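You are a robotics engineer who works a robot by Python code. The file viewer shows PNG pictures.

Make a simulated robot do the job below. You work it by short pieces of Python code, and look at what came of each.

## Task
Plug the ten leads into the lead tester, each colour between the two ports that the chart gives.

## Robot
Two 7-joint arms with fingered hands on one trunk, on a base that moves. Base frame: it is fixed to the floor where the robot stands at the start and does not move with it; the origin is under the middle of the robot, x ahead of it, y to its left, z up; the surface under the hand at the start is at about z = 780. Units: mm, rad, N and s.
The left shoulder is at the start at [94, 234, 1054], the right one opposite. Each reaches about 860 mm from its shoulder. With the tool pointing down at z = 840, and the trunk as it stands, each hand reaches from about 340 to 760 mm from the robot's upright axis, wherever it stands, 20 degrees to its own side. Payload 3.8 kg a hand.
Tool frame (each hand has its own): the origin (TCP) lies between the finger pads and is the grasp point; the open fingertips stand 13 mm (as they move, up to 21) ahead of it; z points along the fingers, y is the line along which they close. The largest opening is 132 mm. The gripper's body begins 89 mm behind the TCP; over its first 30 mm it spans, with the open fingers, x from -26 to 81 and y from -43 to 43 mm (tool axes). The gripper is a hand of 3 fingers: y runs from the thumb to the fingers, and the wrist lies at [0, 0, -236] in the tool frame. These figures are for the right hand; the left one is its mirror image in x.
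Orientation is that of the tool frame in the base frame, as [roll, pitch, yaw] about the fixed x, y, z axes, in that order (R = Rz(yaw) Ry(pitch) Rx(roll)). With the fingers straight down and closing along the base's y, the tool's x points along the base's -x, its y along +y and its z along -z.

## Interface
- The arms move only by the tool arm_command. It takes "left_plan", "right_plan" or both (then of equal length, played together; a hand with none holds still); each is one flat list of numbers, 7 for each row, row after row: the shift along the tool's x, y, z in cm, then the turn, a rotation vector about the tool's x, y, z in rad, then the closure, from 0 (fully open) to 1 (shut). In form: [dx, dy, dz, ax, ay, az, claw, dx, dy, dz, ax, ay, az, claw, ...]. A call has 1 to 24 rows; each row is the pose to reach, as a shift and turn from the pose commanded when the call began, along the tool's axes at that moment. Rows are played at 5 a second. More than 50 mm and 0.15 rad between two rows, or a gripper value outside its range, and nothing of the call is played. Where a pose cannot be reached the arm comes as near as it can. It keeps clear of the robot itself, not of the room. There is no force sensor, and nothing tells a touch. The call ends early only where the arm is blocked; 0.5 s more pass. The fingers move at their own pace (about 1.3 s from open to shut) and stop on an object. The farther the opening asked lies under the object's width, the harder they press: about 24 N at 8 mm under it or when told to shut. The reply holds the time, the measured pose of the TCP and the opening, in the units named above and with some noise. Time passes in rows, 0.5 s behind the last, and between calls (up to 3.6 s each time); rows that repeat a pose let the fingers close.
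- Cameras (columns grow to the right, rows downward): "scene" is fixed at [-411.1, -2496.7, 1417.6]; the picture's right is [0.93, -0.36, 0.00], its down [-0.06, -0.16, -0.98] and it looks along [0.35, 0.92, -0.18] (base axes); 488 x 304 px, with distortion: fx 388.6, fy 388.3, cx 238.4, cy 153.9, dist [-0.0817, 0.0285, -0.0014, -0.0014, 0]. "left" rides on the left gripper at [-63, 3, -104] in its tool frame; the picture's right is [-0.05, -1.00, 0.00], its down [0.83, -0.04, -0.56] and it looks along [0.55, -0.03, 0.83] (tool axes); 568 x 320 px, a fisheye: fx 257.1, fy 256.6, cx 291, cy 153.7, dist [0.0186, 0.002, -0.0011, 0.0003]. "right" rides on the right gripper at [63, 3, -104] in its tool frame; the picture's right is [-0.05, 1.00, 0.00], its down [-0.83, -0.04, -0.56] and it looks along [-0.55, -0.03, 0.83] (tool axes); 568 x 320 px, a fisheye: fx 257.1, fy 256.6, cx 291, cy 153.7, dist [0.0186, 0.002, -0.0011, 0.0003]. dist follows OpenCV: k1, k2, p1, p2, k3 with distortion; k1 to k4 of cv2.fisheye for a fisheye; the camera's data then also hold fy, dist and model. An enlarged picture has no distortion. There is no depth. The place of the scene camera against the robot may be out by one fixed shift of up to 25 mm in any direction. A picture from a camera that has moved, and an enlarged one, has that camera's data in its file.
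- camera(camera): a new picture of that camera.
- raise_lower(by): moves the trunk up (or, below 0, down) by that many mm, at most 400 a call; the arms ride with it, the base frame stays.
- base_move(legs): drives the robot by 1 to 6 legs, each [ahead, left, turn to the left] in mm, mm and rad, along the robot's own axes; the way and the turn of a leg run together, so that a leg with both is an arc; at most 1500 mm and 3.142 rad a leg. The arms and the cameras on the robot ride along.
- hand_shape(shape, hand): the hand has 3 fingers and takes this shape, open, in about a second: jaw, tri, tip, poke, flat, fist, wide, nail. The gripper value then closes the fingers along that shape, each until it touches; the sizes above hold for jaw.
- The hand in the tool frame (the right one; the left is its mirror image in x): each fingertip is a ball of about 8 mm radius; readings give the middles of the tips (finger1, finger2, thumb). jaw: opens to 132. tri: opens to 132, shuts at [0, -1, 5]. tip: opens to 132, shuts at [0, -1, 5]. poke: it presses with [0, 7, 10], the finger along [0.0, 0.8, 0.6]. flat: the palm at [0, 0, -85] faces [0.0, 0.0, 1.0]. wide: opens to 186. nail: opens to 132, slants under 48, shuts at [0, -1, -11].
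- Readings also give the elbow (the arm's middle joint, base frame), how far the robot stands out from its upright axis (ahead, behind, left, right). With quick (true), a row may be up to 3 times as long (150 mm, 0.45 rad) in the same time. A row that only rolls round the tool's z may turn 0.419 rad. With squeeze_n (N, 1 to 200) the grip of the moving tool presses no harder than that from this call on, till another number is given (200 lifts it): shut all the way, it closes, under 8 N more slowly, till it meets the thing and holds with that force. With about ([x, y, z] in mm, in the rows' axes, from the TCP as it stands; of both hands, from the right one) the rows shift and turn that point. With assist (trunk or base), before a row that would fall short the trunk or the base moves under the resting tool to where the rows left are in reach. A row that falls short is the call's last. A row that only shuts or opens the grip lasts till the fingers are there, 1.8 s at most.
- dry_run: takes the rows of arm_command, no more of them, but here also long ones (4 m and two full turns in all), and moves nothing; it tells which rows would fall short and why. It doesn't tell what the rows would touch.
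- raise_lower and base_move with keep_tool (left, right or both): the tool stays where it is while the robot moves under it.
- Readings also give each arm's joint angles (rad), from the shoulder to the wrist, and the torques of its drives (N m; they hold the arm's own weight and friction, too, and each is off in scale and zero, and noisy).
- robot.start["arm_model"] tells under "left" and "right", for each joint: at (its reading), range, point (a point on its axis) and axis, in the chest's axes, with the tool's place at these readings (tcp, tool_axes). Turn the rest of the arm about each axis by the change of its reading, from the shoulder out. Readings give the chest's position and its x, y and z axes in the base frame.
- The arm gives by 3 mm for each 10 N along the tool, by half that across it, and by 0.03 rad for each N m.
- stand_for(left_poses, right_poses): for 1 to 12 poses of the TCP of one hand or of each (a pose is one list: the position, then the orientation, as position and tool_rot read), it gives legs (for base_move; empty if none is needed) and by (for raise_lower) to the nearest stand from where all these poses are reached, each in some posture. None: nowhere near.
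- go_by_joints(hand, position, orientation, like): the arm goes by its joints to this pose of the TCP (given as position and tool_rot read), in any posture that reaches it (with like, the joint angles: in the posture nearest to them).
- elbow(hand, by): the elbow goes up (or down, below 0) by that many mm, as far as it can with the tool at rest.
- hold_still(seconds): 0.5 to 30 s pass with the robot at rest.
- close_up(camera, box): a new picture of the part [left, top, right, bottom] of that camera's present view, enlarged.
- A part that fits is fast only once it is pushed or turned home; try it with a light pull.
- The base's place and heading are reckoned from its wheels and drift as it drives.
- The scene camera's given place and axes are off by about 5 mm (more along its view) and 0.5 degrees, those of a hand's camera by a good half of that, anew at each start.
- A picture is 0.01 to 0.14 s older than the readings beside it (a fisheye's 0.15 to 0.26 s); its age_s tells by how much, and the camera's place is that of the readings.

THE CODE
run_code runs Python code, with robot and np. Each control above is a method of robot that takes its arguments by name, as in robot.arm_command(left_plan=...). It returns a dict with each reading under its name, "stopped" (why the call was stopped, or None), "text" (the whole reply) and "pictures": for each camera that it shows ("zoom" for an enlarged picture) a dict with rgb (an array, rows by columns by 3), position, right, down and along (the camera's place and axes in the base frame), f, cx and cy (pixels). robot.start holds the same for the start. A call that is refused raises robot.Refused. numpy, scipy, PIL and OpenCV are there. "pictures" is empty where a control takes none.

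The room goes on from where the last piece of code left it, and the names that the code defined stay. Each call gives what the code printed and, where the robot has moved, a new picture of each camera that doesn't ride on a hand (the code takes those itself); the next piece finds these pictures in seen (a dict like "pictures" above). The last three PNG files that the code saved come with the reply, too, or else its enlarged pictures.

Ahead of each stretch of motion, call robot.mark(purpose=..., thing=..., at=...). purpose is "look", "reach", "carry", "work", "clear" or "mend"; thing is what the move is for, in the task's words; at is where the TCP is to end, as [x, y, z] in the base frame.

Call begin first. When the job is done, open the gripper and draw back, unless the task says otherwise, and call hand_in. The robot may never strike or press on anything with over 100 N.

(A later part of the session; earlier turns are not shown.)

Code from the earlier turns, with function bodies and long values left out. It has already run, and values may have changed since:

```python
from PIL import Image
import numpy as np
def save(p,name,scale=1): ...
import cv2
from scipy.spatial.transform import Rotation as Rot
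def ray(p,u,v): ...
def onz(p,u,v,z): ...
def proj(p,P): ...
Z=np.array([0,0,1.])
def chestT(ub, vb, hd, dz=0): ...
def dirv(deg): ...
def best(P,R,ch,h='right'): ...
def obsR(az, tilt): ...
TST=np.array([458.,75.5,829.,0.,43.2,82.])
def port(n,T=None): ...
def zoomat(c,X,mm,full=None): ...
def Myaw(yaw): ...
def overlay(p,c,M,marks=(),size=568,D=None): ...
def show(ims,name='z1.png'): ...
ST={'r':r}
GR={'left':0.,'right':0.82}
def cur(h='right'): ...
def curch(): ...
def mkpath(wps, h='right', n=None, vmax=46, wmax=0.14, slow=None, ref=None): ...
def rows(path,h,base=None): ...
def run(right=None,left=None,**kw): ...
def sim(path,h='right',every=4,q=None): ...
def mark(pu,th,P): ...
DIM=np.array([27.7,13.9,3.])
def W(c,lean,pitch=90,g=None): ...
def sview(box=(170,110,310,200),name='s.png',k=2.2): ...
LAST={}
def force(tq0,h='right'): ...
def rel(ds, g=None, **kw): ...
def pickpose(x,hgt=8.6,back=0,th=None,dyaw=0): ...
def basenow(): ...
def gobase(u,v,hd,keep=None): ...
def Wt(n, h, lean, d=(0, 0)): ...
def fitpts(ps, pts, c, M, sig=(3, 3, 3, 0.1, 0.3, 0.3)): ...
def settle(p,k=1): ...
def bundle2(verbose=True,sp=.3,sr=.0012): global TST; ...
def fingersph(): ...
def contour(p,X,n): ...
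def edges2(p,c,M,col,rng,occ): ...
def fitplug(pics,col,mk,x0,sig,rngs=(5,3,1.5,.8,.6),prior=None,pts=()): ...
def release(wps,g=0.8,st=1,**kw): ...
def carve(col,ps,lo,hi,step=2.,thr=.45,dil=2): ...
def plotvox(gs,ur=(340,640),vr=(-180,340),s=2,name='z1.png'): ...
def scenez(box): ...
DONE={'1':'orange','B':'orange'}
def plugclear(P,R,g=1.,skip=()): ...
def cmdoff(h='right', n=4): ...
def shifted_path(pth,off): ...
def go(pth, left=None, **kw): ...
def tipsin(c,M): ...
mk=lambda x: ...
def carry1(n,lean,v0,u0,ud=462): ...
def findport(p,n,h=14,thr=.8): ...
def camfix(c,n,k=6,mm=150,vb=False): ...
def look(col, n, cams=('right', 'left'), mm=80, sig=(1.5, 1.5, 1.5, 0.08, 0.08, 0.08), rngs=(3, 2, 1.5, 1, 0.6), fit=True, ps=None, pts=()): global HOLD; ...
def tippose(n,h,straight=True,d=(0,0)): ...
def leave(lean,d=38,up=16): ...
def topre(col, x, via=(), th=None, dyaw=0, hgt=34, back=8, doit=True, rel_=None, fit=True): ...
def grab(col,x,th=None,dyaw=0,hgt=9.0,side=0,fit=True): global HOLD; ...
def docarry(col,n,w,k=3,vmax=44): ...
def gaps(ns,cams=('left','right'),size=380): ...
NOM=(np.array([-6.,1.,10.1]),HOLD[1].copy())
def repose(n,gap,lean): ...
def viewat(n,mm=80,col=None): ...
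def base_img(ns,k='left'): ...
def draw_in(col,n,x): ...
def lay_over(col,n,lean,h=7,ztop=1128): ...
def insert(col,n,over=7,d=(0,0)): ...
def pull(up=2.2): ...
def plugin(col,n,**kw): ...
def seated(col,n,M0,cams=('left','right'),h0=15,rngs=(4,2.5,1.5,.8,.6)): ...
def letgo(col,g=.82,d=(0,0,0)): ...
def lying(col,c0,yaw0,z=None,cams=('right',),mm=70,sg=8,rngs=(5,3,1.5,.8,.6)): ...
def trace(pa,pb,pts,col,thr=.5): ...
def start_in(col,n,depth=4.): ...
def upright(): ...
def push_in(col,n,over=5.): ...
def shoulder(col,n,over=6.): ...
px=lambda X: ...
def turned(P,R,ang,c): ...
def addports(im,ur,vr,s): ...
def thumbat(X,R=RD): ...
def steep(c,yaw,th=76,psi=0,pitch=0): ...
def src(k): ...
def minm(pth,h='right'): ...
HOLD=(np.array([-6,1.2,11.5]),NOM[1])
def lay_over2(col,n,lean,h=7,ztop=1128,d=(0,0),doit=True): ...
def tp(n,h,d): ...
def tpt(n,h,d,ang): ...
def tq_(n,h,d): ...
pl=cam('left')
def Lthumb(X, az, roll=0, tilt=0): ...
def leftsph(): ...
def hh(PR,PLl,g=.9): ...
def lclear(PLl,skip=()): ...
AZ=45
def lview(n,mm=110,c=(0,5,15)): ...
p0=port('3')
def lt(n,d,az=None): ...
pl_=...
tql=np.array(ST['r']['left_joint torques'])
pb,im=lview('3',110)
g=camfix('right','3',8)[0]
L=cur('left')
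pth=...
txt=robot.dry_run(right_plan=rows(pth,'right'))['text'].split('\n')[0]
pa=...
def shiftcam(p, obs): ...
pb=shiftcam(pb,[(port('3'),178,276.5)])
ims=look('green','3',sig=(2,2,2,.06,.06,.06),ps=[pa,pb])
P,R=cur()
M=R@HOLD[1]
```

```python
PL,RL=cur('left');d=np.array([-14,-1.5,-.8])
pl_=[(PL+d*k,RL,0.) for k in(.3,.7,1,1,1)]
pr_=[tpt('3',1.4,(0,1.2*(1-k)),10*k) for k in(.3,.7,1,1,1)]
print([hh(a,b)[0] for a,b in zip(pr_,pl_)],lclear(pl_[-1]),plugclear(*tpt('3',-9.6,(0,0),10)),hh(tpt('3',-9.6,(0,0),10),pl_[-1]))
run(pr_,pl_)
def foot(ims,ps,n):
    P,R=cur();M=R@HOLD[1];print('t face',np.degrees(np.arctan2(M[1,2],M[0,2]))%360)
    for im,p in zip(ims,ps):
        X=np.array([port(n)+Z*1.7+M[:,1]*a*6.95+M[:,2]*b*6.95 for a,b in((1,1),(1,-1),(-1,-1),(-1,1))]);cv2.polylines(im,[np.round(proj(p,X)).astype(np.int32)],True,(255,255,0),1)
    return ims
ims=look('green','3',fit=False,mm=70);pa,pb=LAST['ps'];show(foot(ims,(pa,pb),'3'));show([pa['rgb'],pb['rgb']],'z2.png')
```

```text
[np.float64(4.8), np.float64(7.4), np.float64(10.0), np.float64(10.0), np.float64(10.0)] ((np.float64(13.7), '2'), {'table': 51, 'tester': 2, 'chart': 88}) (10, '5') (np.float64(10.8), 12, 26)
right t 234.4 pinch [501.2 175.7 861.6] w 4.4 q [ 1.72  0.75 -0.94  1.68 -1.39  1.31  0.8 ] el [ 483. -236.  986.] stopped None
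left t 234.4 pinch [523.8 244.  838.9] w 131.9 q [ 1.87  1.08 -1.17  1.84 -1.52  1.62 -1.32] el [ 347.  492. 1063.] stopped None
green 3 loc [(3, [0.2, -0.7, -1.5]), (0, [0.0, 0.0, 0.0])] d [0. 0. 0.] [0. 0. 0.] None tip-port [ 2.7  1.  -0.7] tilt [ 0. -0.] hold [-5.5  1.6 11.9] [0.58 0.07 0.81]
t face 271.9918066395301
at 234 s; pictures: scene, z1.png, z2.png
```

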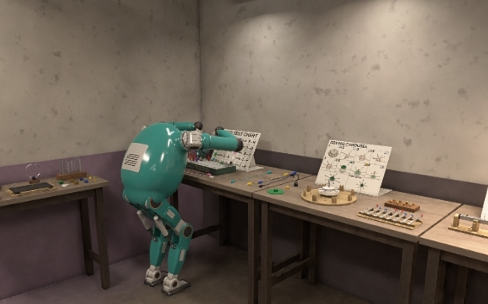

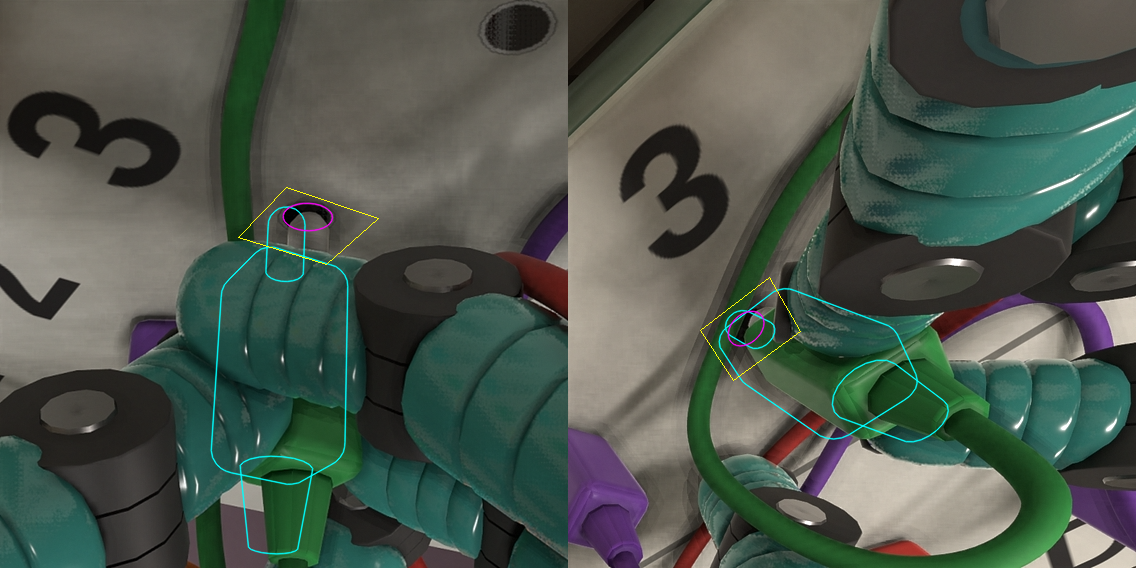

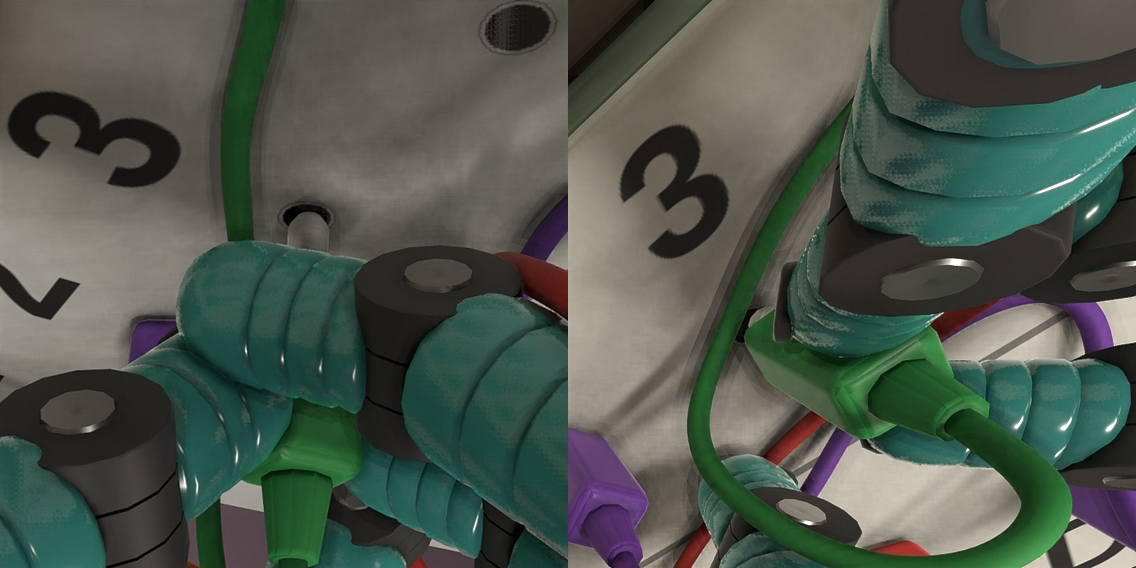

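```python
trace(pa,pb,[(239,236),(236,200),(235,150),(243,90),(258,30)],'green');trace(pb,pa,[(132,420),(140,380),(155,340),(175,290),(200,230),(250,155)],'green')
print([np.round(onz(pa,u,v,p0[2]+1.7)-p0,1)[:2].tolist() for u,v in[(239,236),(236,200),(235,150),(243,90),(258,30)]])
print([np.round(onz(pb,u,v,p0[2]+1.7)-p0,1)[:2].tolist() for u,v in[(132,420),(140,380),(155,340),(175,290),(200,230),(250,155)]])
print(ST['r']['right_fingertips'],cmdoff(),force(LAST['tq']))
H0=HOLD
ims=look('green','3',sig=(2,2,2,.08,.08,.08),ps=[pa,pb],rngs=(4,3,2,1.5,1,.6));show(foot(ims,(pa,pb),'3'))
```

```text
green (239, 236) [array([ 19., -18.,  19.]), array([10., -0.,  6.])]
green (236, 200) [array([ 22., -24.,  19.]), array([13., -5.,  5.])]
green (235, 150) [array([ 23., -25.,  14.]), array([ 17., -12.,   4.])]
green (243, 90) [array([ 24., -27.,   8.]), array([ 21., -20.,   2.])]
green (258, 30) [array([ 23., -27.,   0.])]
green (132, 420) [array([-3., 17., 12.]), array([-8., 16.,  6.])]
green (140, 380) [array([ 1., 12.,  9.]), array([-4., 10.,  1.])]
green (155, 340) [array([13.,  9., 20.])]
green (175, 290) [array([15.,  2., 15.]), array([14.,  1., 12.]), array([11., -1.,  6.])]
green (200, 230) [array([35.,  5., 42.]), array([34.,  5., 41.]), array([16., -9.,  3.])]
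green (250, 155) [array([ 21., -20.,   3.])]
[[6.7, 6.9], [11.1, -0.6], [16.1, -9.9], [20.4, -20.0], [23.4, -29.1]]
[[-11.0, 15.7], [-3.8, 10.5], [1.9, 4.7], [8.3, -2.1], [15.0, -9.7], [20.5, -20.4]]
[[12.2, -0.8, 1.3], [-11.7, 14.4, 6.7], [-0.3, -6.2, 2.6]] [-0.27576793 -0.39572944  1.16931425] [ 1.2  2.3 -5.1]
green 3 loc [] d [-2.  -1.6  2.9] [ 0.8 -0.3 -0.5] (85, 87) tip-port [ 1.  -2.2  1.3] tilt [-0.4 -0.3] hold [-5.4  4.3  9.1] [0.58 0.08 0.81]
t face 271.17531487953454
at 234 s; pictures: scene, z1.png
```

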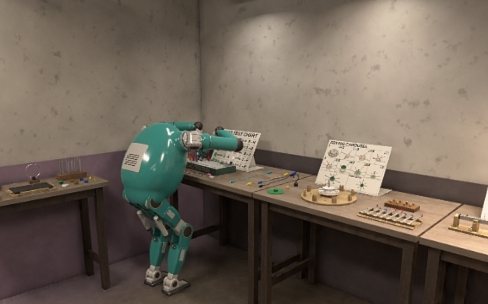

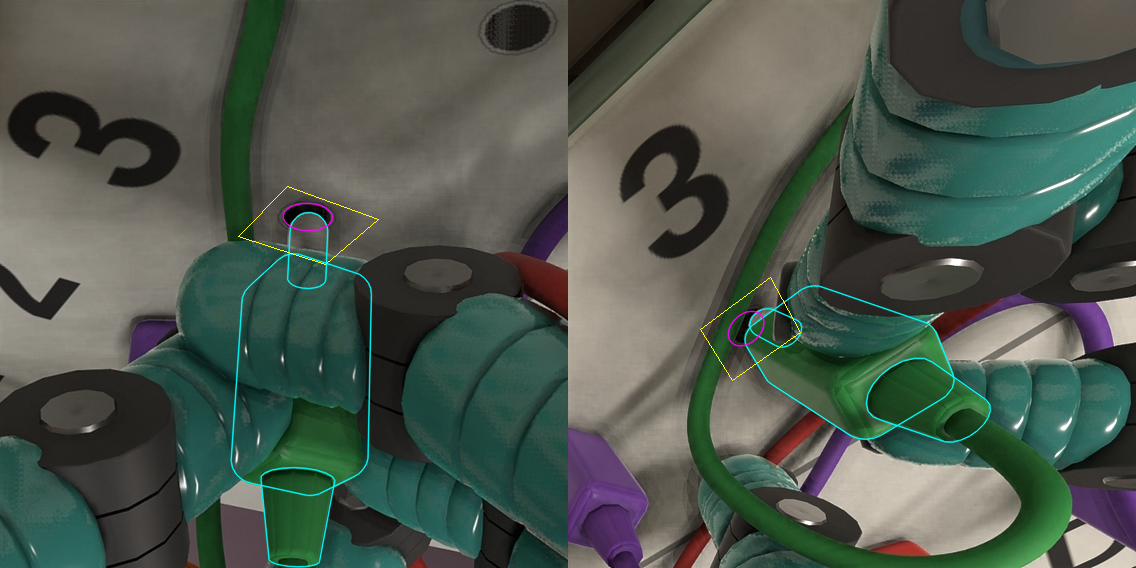

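```python
pb2=dict(pb);pb2['position']=pb['position']+[-.3,2.6,-.6]
ims=look('green','3',sig=(2,2,2,.08,.08,.08),ps=[pa,pb2],rngs=(4,3,2,1.5,1,.6))
P,R=cur();c=P+R@(HOLD[0]+HOLD[1][:,0]*23.45);off=cmdoff(n=2)
pr_=[(*turned(P,R,-14*k,c),1.) for k in(.4,.8,1,1,1)];L=cur('left');print([hh(a,L)[0] for a in pr_])
run(pr_)
g=camfix('right','3',8)[0];pa=g(zoomat('right',port('3')+Z*12,70));pb=zoomat('left',port('3')+Z*12,70);pb['position']=pb['position']+[-.3,2.6,-.6]
ims=look('green','3',sig=(1.5,1.5,1.5,.08,.08,.08),ps=[pa,pb]);show(foot(ims,(pa,pb),'3'))
```

```text
green 3 loc [] d [ 1.1 -0.7 -2.4] [0.3 0.4 1.3] (75, 84) tip-port [0.8 0.4 0.2] tilt [0.9 0.1] hold [-6.8  3.8 11.5] [0.59 0.06 0.81]
[np.float64(10.1), np.float64(9.0), np.float64(8.4), np.float64(8.4), np.float64(8.4)]
right t 235.7 pinch [499.4 175.2 862.1] w 4.4 q [ 1.71  0.82 -0.97  1.84 -1.52  1.19  1.14] el [ 478. -258.  994.] stopped None
green 3 loc [] d [2.5 1.7 1. ] [-0.8  0.8  0.4] (71, 80) tip-port [ 1.4  0.1 -1.7] tilt [1.5 0.6] hold [-3.9  3.  12.4] [0.58 0.04 0.81]
t face 257.8422195523396
at 236 s; pictures: scene, z1.png
```

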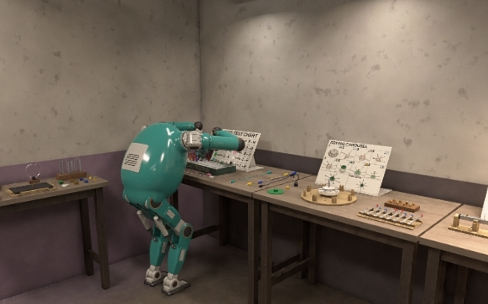

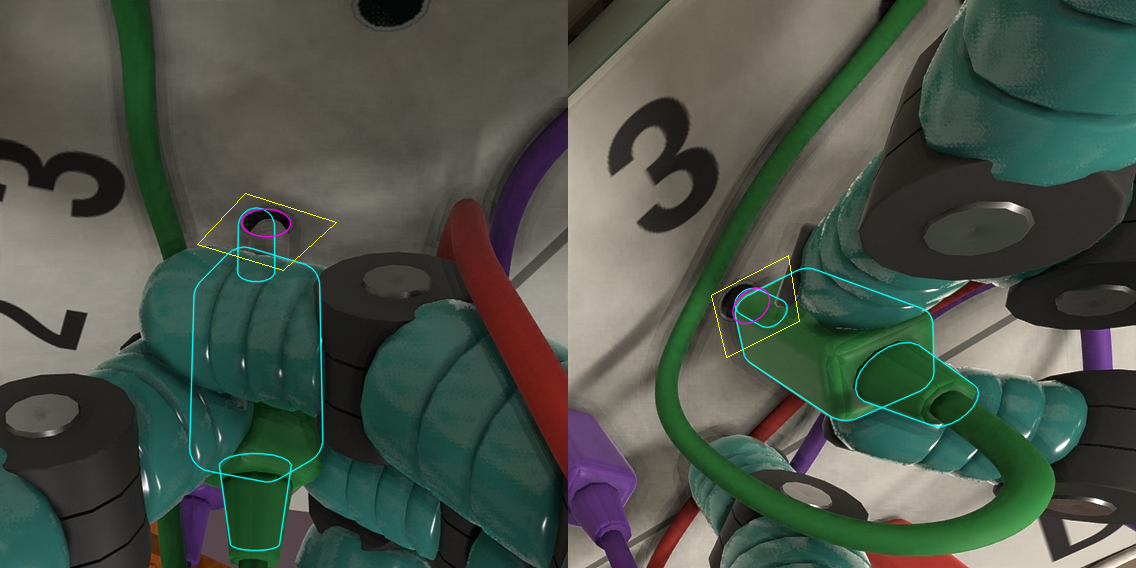

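```python
pb=zoomat('left',port('3')+Z*12,70);pos0=pb['position'].copy()
Image.fromarray(pb['rgb'][240:370,110:240]).resize((780,780),Image.BICUBIC).save('z2.png')
pb=shiftcam(pb,[(port('3'),171,303.5)]);LSH=pb['position']-pos0
HOLD=(np.array([-5.5,3.5,11]),HOLD[1])
g,no,e=camfix('right','3',8);p0_=zoomat('right',port('3')+Z*12,70);pa=g(p0_);P,R=cur();X=P+R@HOLD[0];A=lambda p:np.stack([p['right'],p['down'],p['along']],1)
LAST['dlt']=pa['position']+A(pa)@A(p0_).T@(X-p0_['position'])-X;print(LAST['dlt'])
ims=look('green','3',sig=(1.5,1.5,1.5,.08,.08,.08),ps=[pa,pb]);show(foot(ims,(pa,pb),'3'))
```

```text
cam shift [-1.5  1.4  0.5]
[-1.51743744 -1.66906356  0.30101482]
green 3 loc [] d [ 1.8  2.1 -0.3] [-0.7 -0.9 -1.1] (81, 89) tip-port [ 0.5 -1.1  0.3] tilt [ 0.2 -0. ] hold [-3.8  1.6 12.1] [0.58 0.07 0.81]
t face 258.4979121251075
at 236 s; pictures: z2.png, z1.png
```

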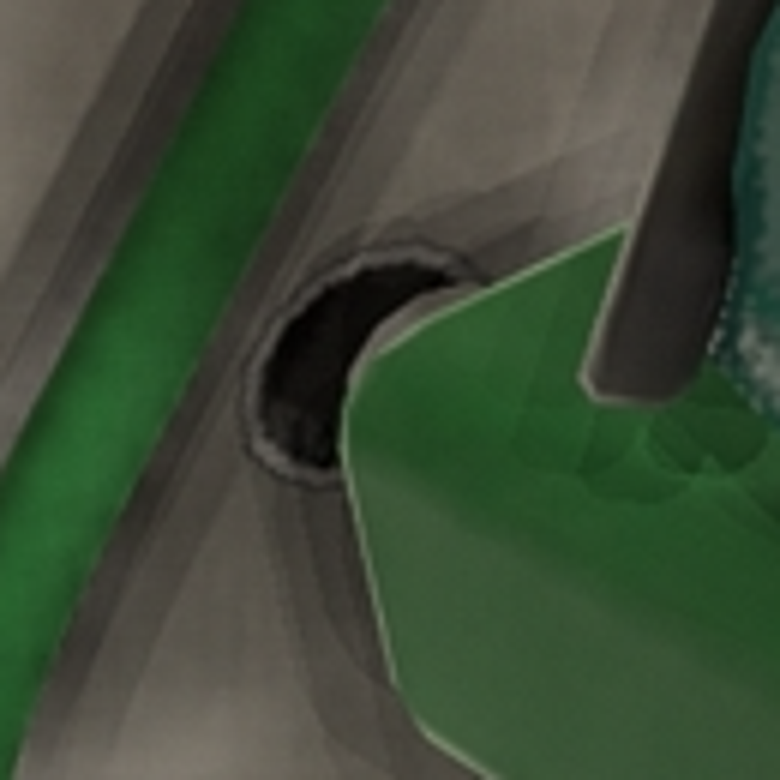

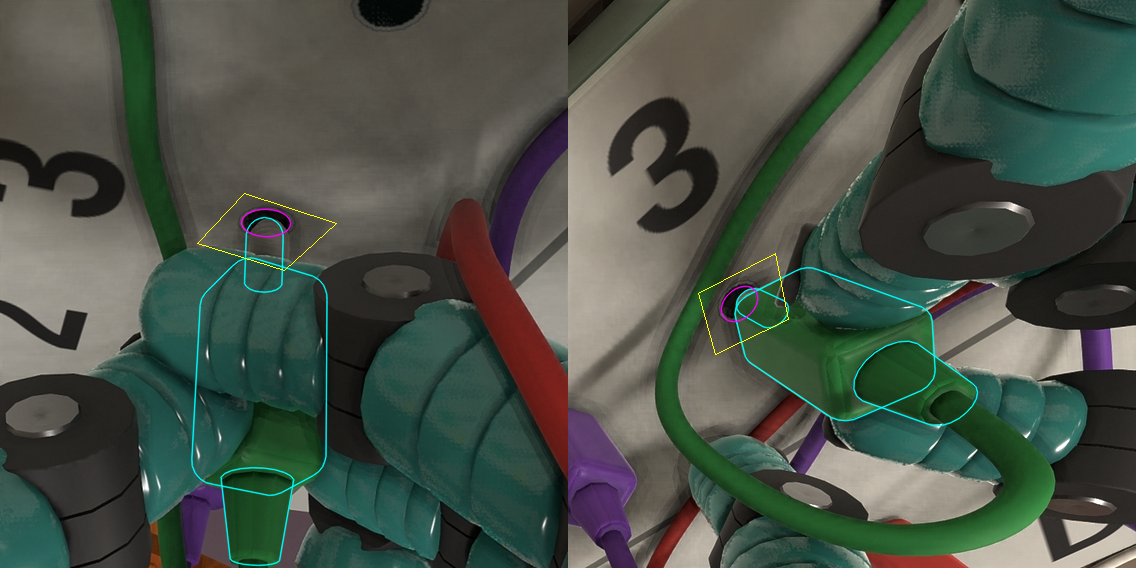

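```python
_camfix=camfix
def camfix(c,n,k=6,mm=150,vb=False):
    g,no,e=_camfix(c,n,k,mm,vb)
    if c=='left' and no==0:
        def g(p): q=dict(p);q['position']=p['position']+LSH;return q
    return g,no,e
ims=start_in('green','3',depth=4.5)
if LAST['seat'][0]<8:
    ims=push_in('green','3')
show(ims)
```

```text
right t 236.7 pinch [502.3 175.2 859.5] w 4.4 q [ 1.7   0.82 -0.98  1.84 -1.53  1.18  1.13] el [ 482. -254.  993.] stopped None
start: lag [ 3.2 -1.1  2.3] F [-0.6 -0.7  3.2]
green 3 [(0, [0.0, 0.0, 0.0]), (2, [-0.7, -0.4, 0.4])] gap 6.86 off [ 0.4 -0.2] tilt [-0.1  0.9] (80, 83)
tips in plug frame (a,side,top): [[-0.5, 15.1, 14.0], [-8.6, -9.9, 2.2], [-6.9, 13.9, 1.9]]
e [-0.1  0.5  0. ] off [-2.5 -0.1 -1.4]
right t 238.2 pinch [500.1 174.5 851.8] w 4.7 q [ 1.69  0.82 -0.98  1.84 -1.54  1.17  1.13] el [ 479. -256.  989.] stopped None
F [-0.7 -1.2  9.6]
green 3 [(0, [0.0, 0.0, 0.0]), (2, [-0.6, -1.5, -0.1])] gap -0.36 off [ 0.5 -0.3] tilt [0.2 1.4] (80, 89)
tips in plug frame (a,side,top): [[0.5, 13.1, 16.3], [-8.5, -13.3, 5.1], [-6.1, 11.6, 5.1]]
at 238 s; pictures: scene, z1.png
```

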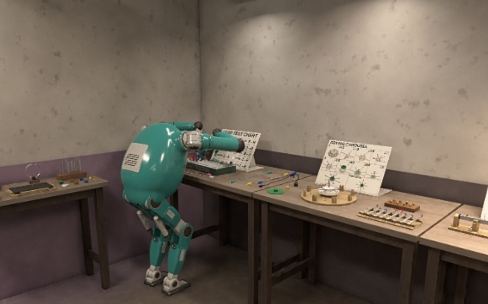

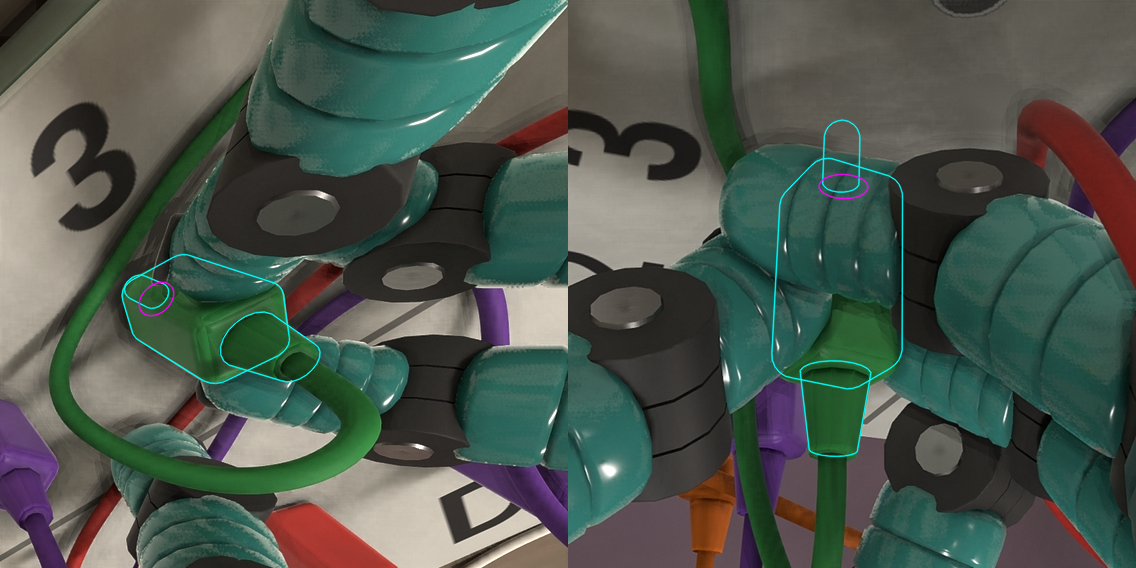

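```python
DONE['3']='green'
ps_=scenez((205,150,245,178));save(ps_,'z1.png',2)
pl=zoomat('left',[505,-25,838],120);save(pl,'z2.png',1)
print(ps_['rgb'].shape)
```

```text
Traceback (most recent call last):
  File "code159", line 3, in <module>
    pl=zoomat('left',[505,-25,838],120);save(pl,'z2.png',1)
  File "code18", line 21, in zoomat
    return fix(zoom(c,b),c)
               ~~~~^^^^^
  File "code3", line 36, in zoom
    return robot.close_up(camera=cam,box=[int(round(b)) for b in box])['pictures']['zoom']
           ~~~~~~~~~~~~~~^^^^^^^^^^^^^^^^^^^^^^^^^^^^^^^^^^^^^^^^^^^^^
Refused: the op, or a key or number that it needs
at 238 s; pictures: z1.png
```

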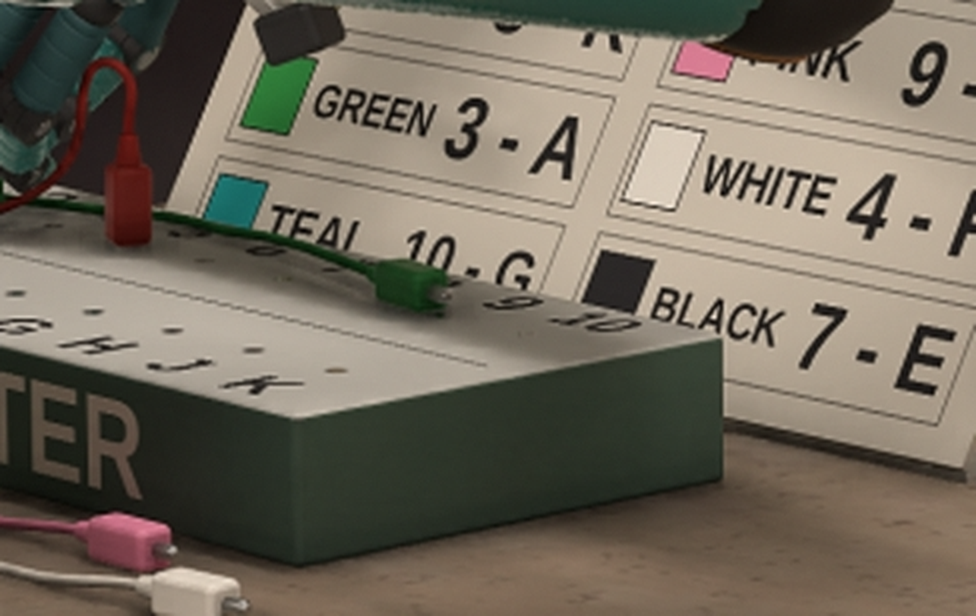

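```python
zt=TST[2]
pk=onz(ps_,337/2,371/2,zt);pj=onz(ps_,254/2,350/2,zt);print(pk-port('K'),pj-port('J'))
ps2=shiftcam(ps_,[(port('K'),337/2,371/2),(port('J'),254/2,350/2),(port('H'),173/2,330/2),(port('G'),93/2,312/2)])
tip=onz(ps2,450/2,293/2,zt+7);tail=onz(ps2,358/2,269/2,zt+7);print(tip,tail)
x2,q=fitplug([ps2],'green',lambda x:(x[:3],Myaw(x[3]),DIM),np.r_[(tip[:2]+tail[:2])/2,837.7,258],np.array([10,10,.3,15]),(4,2.5,1.5));print(x2,q)
show([overlay(ps2,x2[:3],Myaw(x2[3]))])
```

```text
[-7.04663297 -9.63293013  0.        ] [-6.51560649 -8.98071393  0.        ]
cam shift [0.2 0.9 2.3]
[499.14795102 -73.07482518 837.97928931] [501.92143441 -22.1015788  837.97928931]
[498.6156225  -53.40465266 837.56667308 258.90328573] (47, 89)
at 238 s; pictures: z1.png
```

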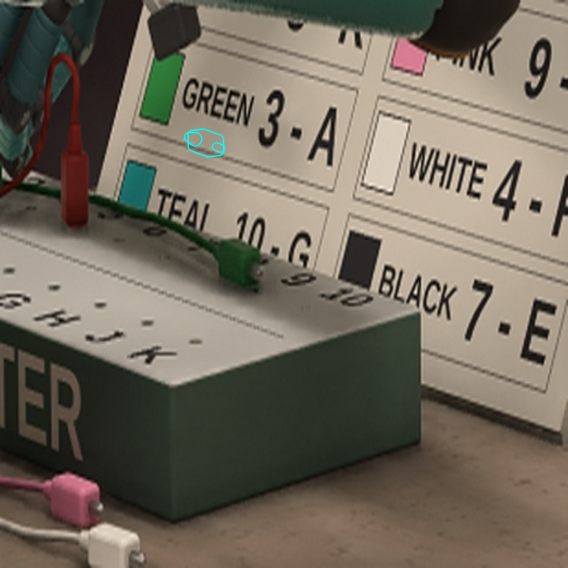

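```python
x2=np.array([499.,-50,837.6,260])
P,R=cur();PL,RL=cur('left');g0=GR['right'];GR['right']=.82
pre=pickpose(x2,34,8)
wr=[(P+Z*30+dirv(265)*14,R,.82),W([490,95,945],263,70),W([497,10,925],261,25),(*pre,.83)]
pr_=mkpath(wr,slow=6);N=len(pr_)
wl=[(PL+[3,0,45],RL,0.),(*Lthumb(port('3')+[35,70,115],75),0.),(np.array([585,355,960.]),obsR(35,.08),0.)]
pl_=mkpath(wl,'left',n=N);pr_=settle(pr_,2);pl_=settle(pl_,2);GR['right']=g0
sim(pr_,every=0);print(N,minm(pr_),minm(pl_,'left'));print([hh(a,b,.82)[0] for a,b in zip(pr_,pl_)]);print([lclear(b)[0] for b in pl_[:5]],[lclear(b)[1]['chart'] for b in pl_]);print([plugclear(*a) for a in pr_],plugclear(*pickpose(x2,9),.85))
print(robot.dry_run(right_plan=rows(pr_,'right'),left_plan=rows(pl_,'left'))['text'].split('\n')[0])
```

```text
17 rows; clearance {'table': (73, 0), 'tester': (22, 0), 'chart': (77, 16), 'wall': (277, 14), 'hook': (372, 1)}
15 (17, np.float64(0.18), 14, np.float64(0.0)) (17, np.float64(0.41), 1, np.float64(0.0))
[np.float64(15.6), np.float64(36.7), np.float64(66.7), np.float64(96.7), np.float64(125.2), np.float64(146.8), np.float64(159.9), np.float64(163.1), np.float64(154.1), np.float64(146.5), np.float64(135.3), np.float64(125.1), np.float64(112.7), np.float64(111.9), np.float64(111.5), np.float64(111.5), np.float64(111.5)]
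[(np.float64(16.4), '3'), (np.float64(26.3), '3'), (np.float64(38.6), '2'), (np.float64(50.0), '2'), (np.float64(60.7), '2')] [96, 104, 110, 113, 119, 126, 133, 128, 120, 114, 108, 104, 101, 99, 98, 98, 98]
[(6, '3'), (30, '5'), (42, '5'), (57, '5'), (66, '5'), (68, '5'), (70, '5'), (73, '5'), (77, '5'), (82, '5'), (89, '5'), (90, '5'), (69, '5'), (53, '5'), (45, '5'), (45, '5'), (45, '5')] (25, '5')
every row is in reach
at 238 s; pictures: scene
```

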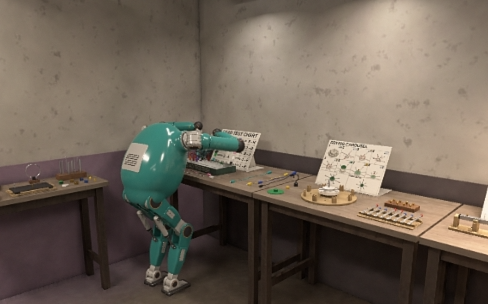

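```python
letgo('green');P,R=cur()
wr[0]=(P+Z*30+dirv(265)*14,R,.82)
pr_=mkpath(wr,slow=6);N=len(pr_);pl_=mkpath(wl,'left',n=N);pr_=settle(pr_,2);pl_=settle(pl_,2)
mark('reach','green lead',pickpose(x2,9)[0]);go(pr_,pl_)
x2,ims=lying('green',x2,x2[3],z=837.6,mm=90,sg=10);pl=zoomat('left',[460,200,845],260);show(ims+[pl['rgb']])
```

```text
right t 239.9 pinch [500.4 173.3 851.3] w 26.4 q [ 1.69  0.82 -0.98  1.84 -1.54  1.18  1.13] el [ 479. -257.  990.] stopped None
right t 243.6 pinch [500.5 -36.  864.9] w 23.7 q [ 2.41  0.44 -2.05  1.43 -1.05  1.97  1.2 ] el [ 465.  -86. 1154.] stopped None
left t 243.6 pinch [588.8 358.2 955.6] w 132.1 q [ 2.08  1.13 -1.19  1.34 -1.36  1.83 -0.39] el [ 338.  489. 1123.] stopped None
green [499.2 -55.1 837.3 261.3] (91, 103)
at 244 s; pictures: scene, z1.png
```

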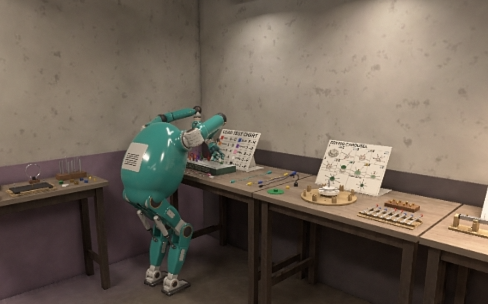

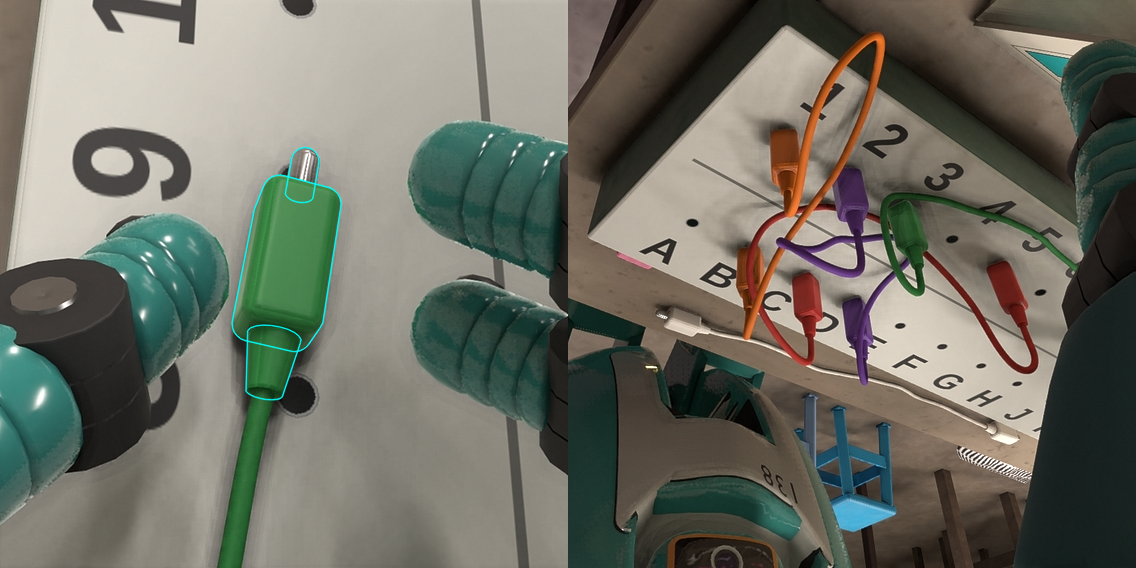

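```python
ims=grab('green',x2);print(LAST['gripok'],HOLD[0]);show(ims,'z2.png')
HOLD=(np.array([-5.5,1.8,11.3]),NOM[1])
for lean in(195,205,215,225,235): print(lean,plugclear(*Wt('A',-9.6,lean)),plugclear(*Wt('A',-9.6,lean),.82),[round(b[2],2) for b in best(*Wt('A',0,lean),curch())[:1]])
```

```text
right t 244.9 pinch [499.9 -47.7 840.9] w 22.0 q [ 2.42  0.42 -2.14  1.48 -1.05  1.87  1.19] el [ 461.  -82. 1151.] stopped None
err [ 0.4 -0.6 -1.6]
right t 246.4 pinch [501.4 -47.6 839.1] w 10.3 q [ 2.42  0.42 -2.14  1.47 -1.05  1.87  1.19] el [ 461.  -82. 1153.] stopped None
[[12.7, 0.0, -0.5], [-12.4, 14.7, 5.0], [-0.4, -7.0, 1.4]] gap 9.1
green shift(a,side,top) [-0.4  0.5 -0.1] rot deg [ 1.  -0.1  3. ] (27, 27)
tips in plug frame (a,side,top): [[-1.2, 12.3, 17.8], [-8.0, -12.1, 2.6], [-7.6, 12.9, 4.3]]
True [-4.89780973  3.84614293 11.58740887]
195 (-3, 'B') (-3, 'B') [np.float64(0.06)]
205 (-2, 'B') (-2, 'B') [np.float64(0.16)]
215 (2, 'B') (2, 'B') [np.float64(0.28)]
225 (6, 'B') (6, 'B') [np.float64(0.42)]
235 (4, 'B') (11, 'B') [np.float64(0.45)]
at 246 s; pictures: scene, z2.png
```

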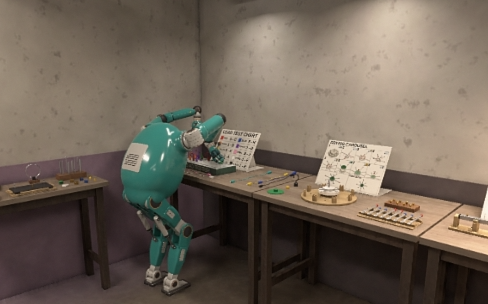

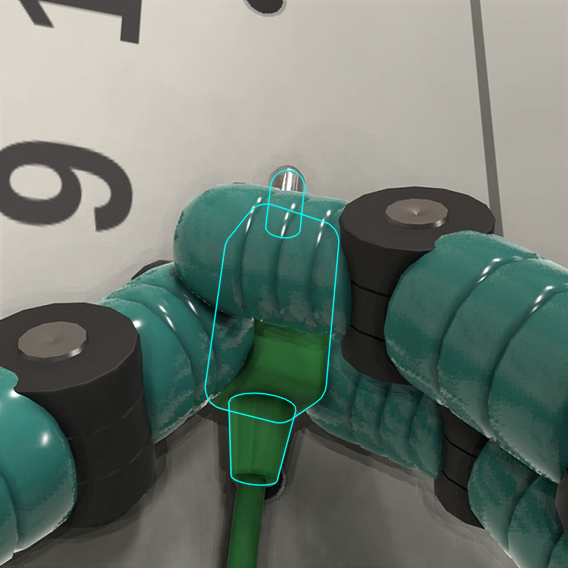

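```python
w=[W([499,-30,890],260,20),W([503,50,985],250,62),W([490,165,1015],238,90),W([448,250,975],230,90),Wt('A',48,230,(2,4)),Wt('A',6,230)]
pth=mkpath(w,vmax=40,wmax=.145,slow=3);print(len(pth),minm(pth),[plugclear(*a) for a in pth[-7:]],min(hh(a,cur('left'))[0] for a in pth))
if docarry('green','A',w,vmax=40):
    ims=look('green','A',sig=(2,2,2,.1,.1,.1));show(foot(ims,LAST['ps'],'A'));save(zoomat('left',[460,200,865],280),'z2.png',1.3)
```

```text
21 (21, np.float64(0.22), 0, np.float64(0.0)) [(99, None), (69, 'B'), (37, 'B'), (18, 'B'), (11, 'B'), (7, 'B'), (6, 'B')] 131.3
23 rows; clearance {'table': (60, 0), 'tester': (9, 0), 'chart': (81, 0), 'wall': (284, 0), 'hook': (456, 10)}
every row is in reach
right t 251.1 pinch [414.5 259.  864.9] w 6.5 q [ 2.48  0.51 -1.69  2.06 -1.96  0.96  2.69] el [ 454. -100. 1190.] stopped None
green A loc [(1, [-1.0, 0.2, -0.3]), (6, [-1.2, 0.2, -0.4])] d [-0.5  1.1  0.5] [6.9 0.4 3.7] (96, 108) tip-port [ 0.  -0.2  4.2] tilt [ 3.2 -2.4] hold [-4.9  0.9 10.6] [0.53 0.13 0.84]
t face 223.15634503386545
at 251 s; pictures: scene, z1.png, z2.png
```

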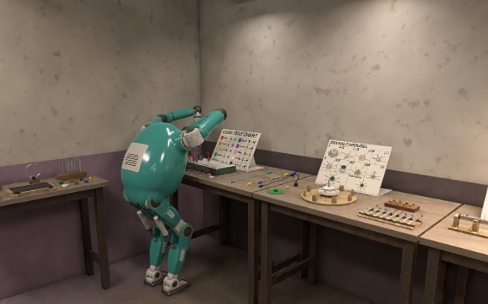

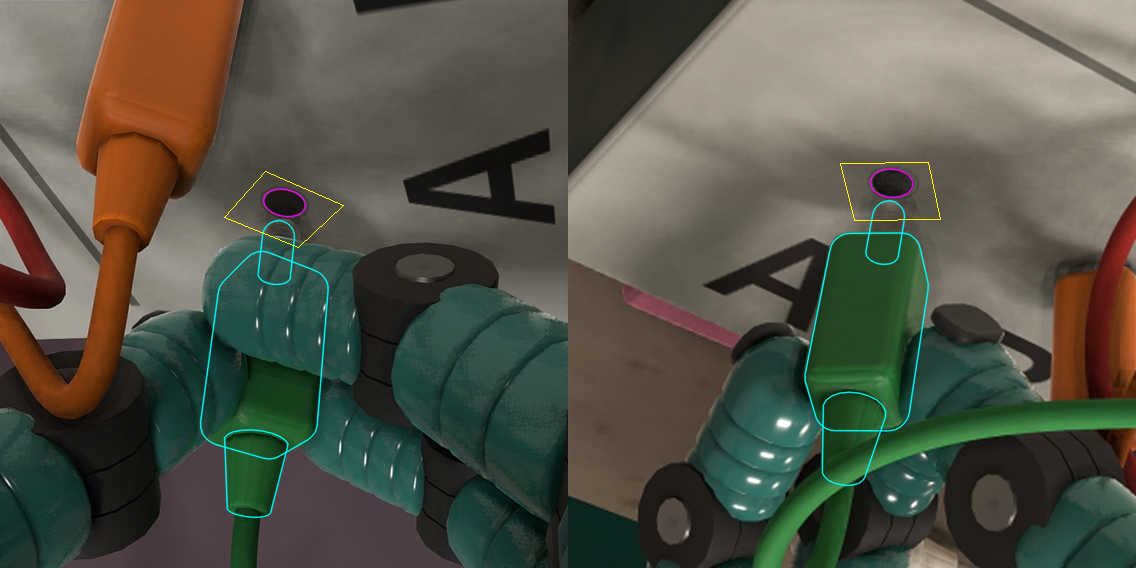

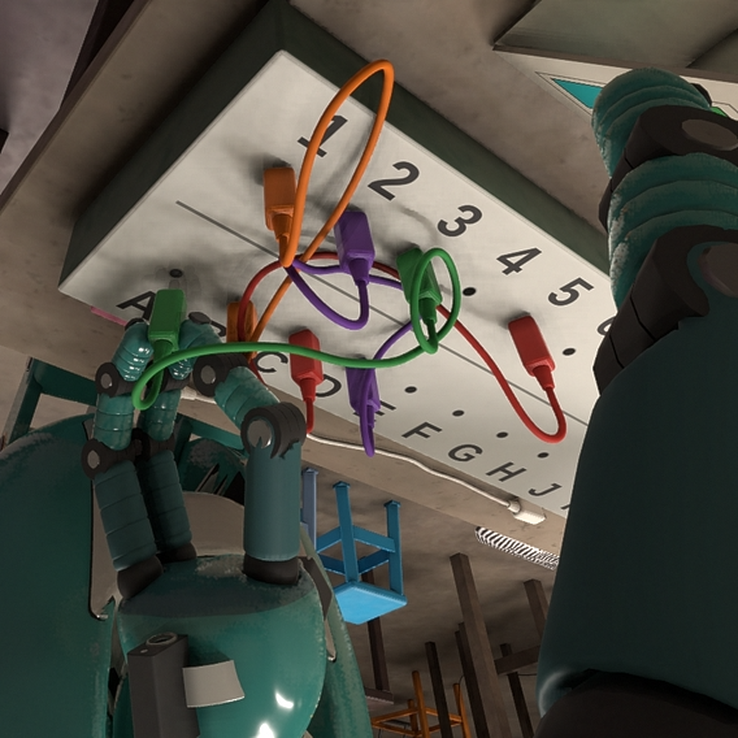

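```python
ims=start_in('green','A',depth=4.5)
if LAST['seat'][0]<8:
    ims=push_in('green','A')
show(ims)
```

```text
right t 252.7 pinch [416.7 258.1 859.2] w 4.8 q [ 2.44  0.55 -1.7   2.07 -2.    0.9   2.7 ] el [ 463. -111. 1182.] stopped None
start: lag [0.6 0.1 3. ] F [0.3 0.2 2.6]
green A [(5, [-1.1, 0.4, -0.2]), (0, [0.0, 0.0, 0.0])] gap 7.75 off [ 0.3 -0. ] tilt [ 0.1 -1. ] (101, 111)
tips in plug frame (a,side,top): [[0.7, 12.4, 14.9], [-6.5, -12.4, 3.2], [-6.6, 11.2, 2.8]]
e [ 0.1 -0.5  0. ] off [-0.4 -2.1 -1.6]
right t 254.2 pinch [416.9 257.2 851.8] w 5.3 q [ 2.42  0.54 -1.7   2.08 -2.03  0.9   2.72] el [ 469. -115. 1174.] stopped None
F [0.7 1.  8.4]
green A [(5, [-1.2, 0.4, -0.1]), (0, [0.0, 0.0, 0.0])] gap 0.79 off [0.3 0.1] tilt [3.  0.7] (97, 108)
tips in plug frame (a,side,top): [[0.6, 14.2, 13.5], [-7.6, -12.0, 4.4], [-6.2, 12.1, 1.7]]
at 254 s; pictures: scene, z1.png
```

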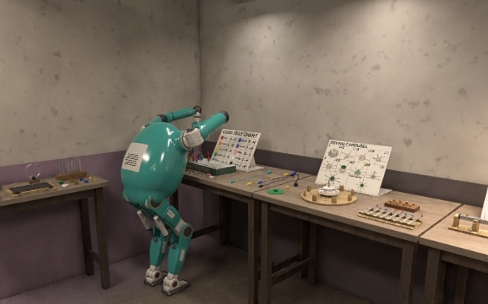

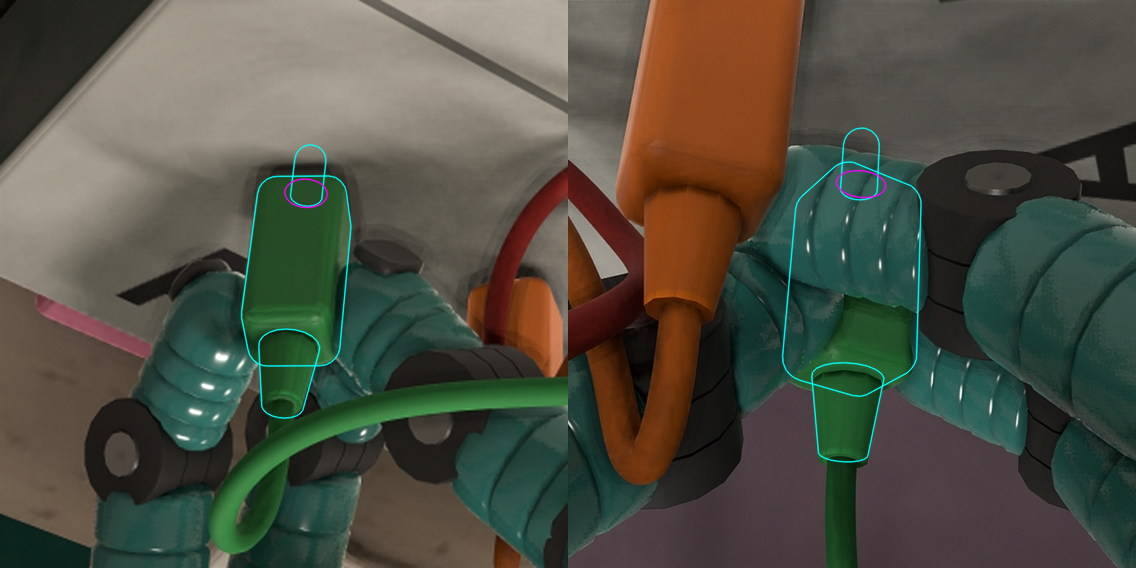

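```python
e=upright();print(e,cmdoff());off=cmdoff(n=2)
rel([e*.6-Z*1.5,e-Z*3,e-Z*3,e-Z*3]);print('F',force(LAST['tq']),cmdoff())
ims=seated('green','A',LAST['seat'][2],h0=14.3);show(ims);show(base_img(['A','1','3']),'z2.png')
```

```text
[1.12513141 0.2784323  0.        ] [-0.41302205 -1.64201143 -5.64582037]
right t 255.1 pinch [417.5 257.5 851.3] w 5.3 q [ 2.42  0.54 -1.7   2.08 -2.04  0.9   2.72] el [ 467. -112. 1174.] stopped None
F [ 0.2  0.9 11.7] [-0.32905264 -1.62090672 -7.30912678]
green A [(5, [-1.2, 0.4, -0.0]), (0, [0.0, 0.0, 0.0])] gap 0.01 off [ 0.  -0.1] tilt [ 1.  -0.1] (105, 105)
tips in plug frame (a,side,top): [[0.7, 14.1, 13.2], [-6.1, -10.4, 2.9], [-6.2, 12.5, 2.1]]
at 255 s; pictures: scene, z1.png, z2.png
```

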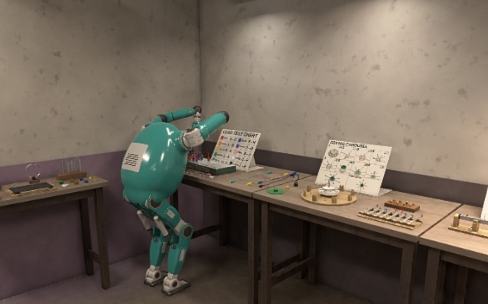

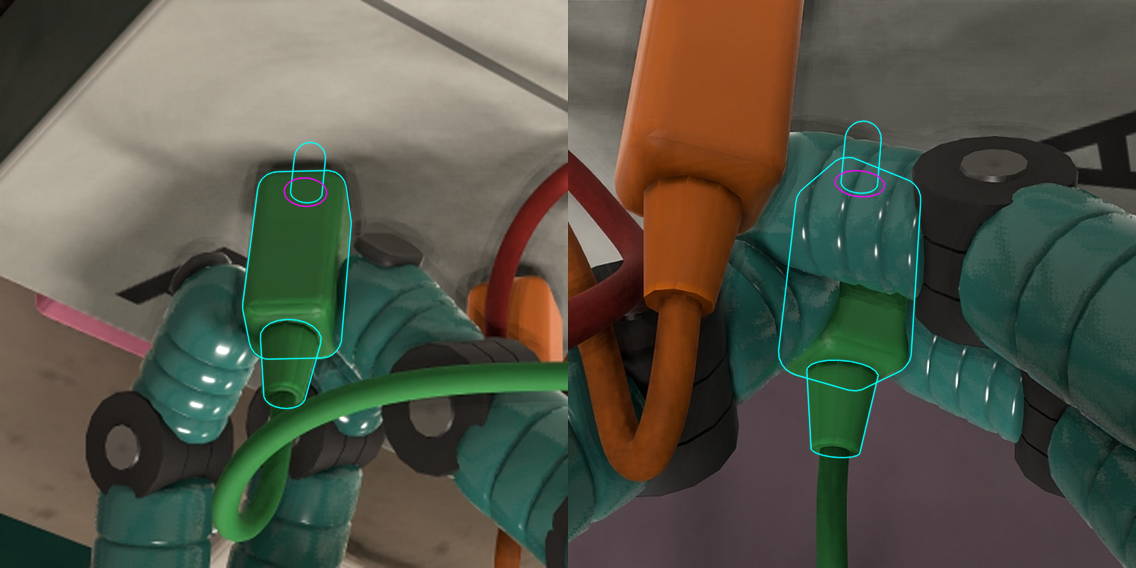

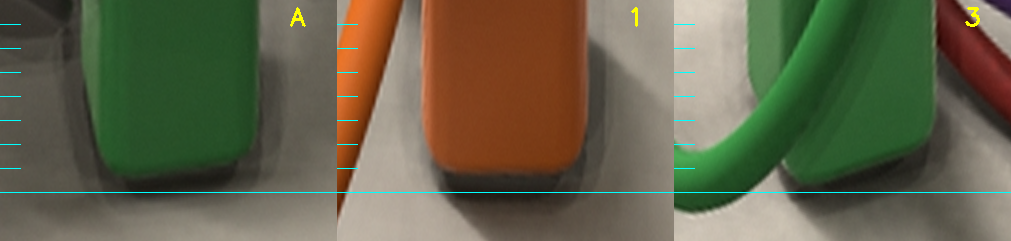

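```python
DONE['A']='green'
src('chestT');print(curch()[0],basenow(),ST['r']['stands out'],ST['r']['trunk travel left (down, up)'],chestT(*basenow()[:2],np.radians(basenow()[2]))[0],chestT(*basenow())[0])
HOLD=(np.array([-5.2,1.5,11.2]),NOM[1]@Rot.from_rotvec([.11,0,.03]).as_matrix())
for lean in(220,230,240,250,260,270,280): print(lean,plugclear(*Wt('4',-9.6,lean)),plugclear(*Wt('4',-9.6,lean),.82))
```

```text
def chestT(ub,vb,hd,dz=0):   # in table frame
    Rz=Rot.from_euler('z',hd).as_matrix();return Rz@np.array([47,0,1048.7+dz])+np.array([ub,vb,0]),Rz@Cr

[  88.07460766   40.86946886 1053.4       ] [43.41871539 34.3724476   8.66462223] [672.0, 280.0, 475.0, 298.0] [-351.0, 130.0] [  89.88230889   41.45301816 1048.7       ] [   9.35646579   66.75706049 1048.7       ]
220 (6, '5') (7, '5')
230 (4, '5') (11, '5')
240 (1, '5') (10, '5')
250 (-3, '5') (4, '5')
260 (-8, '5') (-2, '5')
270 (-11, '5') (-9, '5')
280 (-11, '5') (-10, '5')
at 255 s; pictures: none, as the robot has not moved
```

```python
poses={'pickW':pickpose([303,-185,787.4,265],9),'4':Wt('4',-9.6,225),'4f':Wt('4',7,222,(-25,0)),'pk2':pickpose([460,-105,837.6,265],9),'F':Wt('F',-9.6,245),'E':Wt('E',-9.6,232),'7':Wt('7',-9.6,250),'6':Wt('6',-9.6,230),'G':Wt('G',-9.6,232),'H':Wt('H',-9.6,250),'K':Wt('K',-9.6,255),'10':Wt('10',-9.6,255),'hi':W([452,-150,1128],238,90),'pkK':pickpose([374,-575,787.4,185],9),'pkT':pickpose([321,-377,787.4,180],9)}
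def scanbase(cands,poses):
    for b in cands:
        ch=chestT(b[0],b[1],np.radians(b[2]),b[3] if len(b)>3 else 3);o={}
        for k,(P_,R_) in poses.items():
            s=best(P_,R_,ch);o[k]=round(float(s[0][2]),2) if s else None
        print(b,o)
scanbase([(43,34,8.7),(24,10,0),(10,0,0),(0,-20,0),(-10,0,-8),(10,-40,8),(-15,-40,0)],poses)
```

```text
(43, 34, 8.7) {'pickW': 0.14, '4': 0.27, '4f': 0.2, 'pk2': 0.27, 'F': 0.01, 'E': 0.0, '7': 0.26, '6': 0.15, 'G': None, 'H': None, 'K': 0.08, '10': 0.32, 'hi': 0.37, 'pkK': 0.15, 'pkT': 0.23}
(24, 10, 0) {'pickW': 0.36, '4': 0.54, '4f': 0.45, 'pk2': 0.24, 'F': 0.22, 'E': 0.22, '7': 0.5, '6': 0.39, 'G': 0.08, 'H': 0.17, 'K': 0.2, '10': 0.5, 'hi': 0.47, 'pkK': 0.1, 'pkT': 0.24}
(10, 0, 0) {'pickW': 0.38, '4': 0.61, '4f': 0.52, 'pk2': 0.23, 'F': 0.28, 'E': 0.28, '7': 0.56, '6': 0.46, 'G': 0.13, 'H': 0.22, 'K': 0.25, '10': 0.56, 'hi': 0.51, 'pkK': 0.08, 'pkT': 0.23}
(0, -20, 0) {'pickW': 0.37, '4': 0.7, '4f': 0.6, 'pk2': 0.2, 'F': 0.35, 'E': 0.36, '7': 0.63, '6': 0.53, 'G': 0.19, 'H': 0.27, 'K': 0.28, '10': 0.6, 'hi': 0.53, 'pkK': 0.08, 'pkT': 0.24}
(-10, 0, -8) {'pickW': 0.36, '4': 0.83, '4f': 0.72, 'pk2': 0.19, 'F': 0.49, 'E': 0.48, '7': 0.8, '6': 0.68, 'G': 0.33, 'H': 0.43, 'K': 0.45, '10': 0.79, 'hi': 0.58, 'pkK': None, 'pkT': 0.19}
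(10, -40, 8) {'pickW': 0.39, '4': 0.57, '4f': 0.49, 'pk2': 0.22, 'F': 0.23, 'E': 0.26, '7': 0.47, '6': 0.39, 'G': 0.08, 'H': 0.14, 'K': 0.14, '10': 0.43, 'hi': 0.42, 'pkK': 0.13, 'pkT': 0.28}
(-15, -40, 0) {'pickW': 0.36, '4': 0.81, '4f': 0.71, 'pk2': 0.17, 'F': 0.44, 'E': 0.46, '7': 0.72, '6': 0.62, 'G': 0.27, 'H': 0.35, 'K': 0.34, '10': 0.66, 'hi': 0.57, 'pkK': 0.06, 'pkT': 0.24}
at 255 s; pictures: none, as the robot has not moved
```

```python
letgo('green');P,R=cur()
w=[(P+Z*32+dirv(228)*16,R),W([375,225,975],240,80)]
pth=mkpath(w);print([plugclear(*a) for a in pth],minm(pth));mark('clear','green lead',w[-1][0]);run(pth)
print(np.round(cur()[0]));sview((180,110,260,185),'s.png',1.7)
```

```text
right t 256.8 pinch [417.6 257.3 850.8] w 26.7 q [ 2.42  0.54 -1.7   2.07 -2.02  0.9   2.7 ] el [ 463. -113. 1174.] stopped None
[(2, 'A'), (19, 'B'), (52, 'B'), (82, 'B'), (99, None)] (5, np.float64(0.37), 1, np.float64(0.0))
right t 258.3 pinch [374.4 222.9 973.7] w 24.8 q [ 2.68  0.65 -1.51  2.03 -1.36  1.08  2.32] el [ 425. -139. 1263.] stopped None
[372. 216. 976.]
at 258 s; pictures: scene, s.png
```

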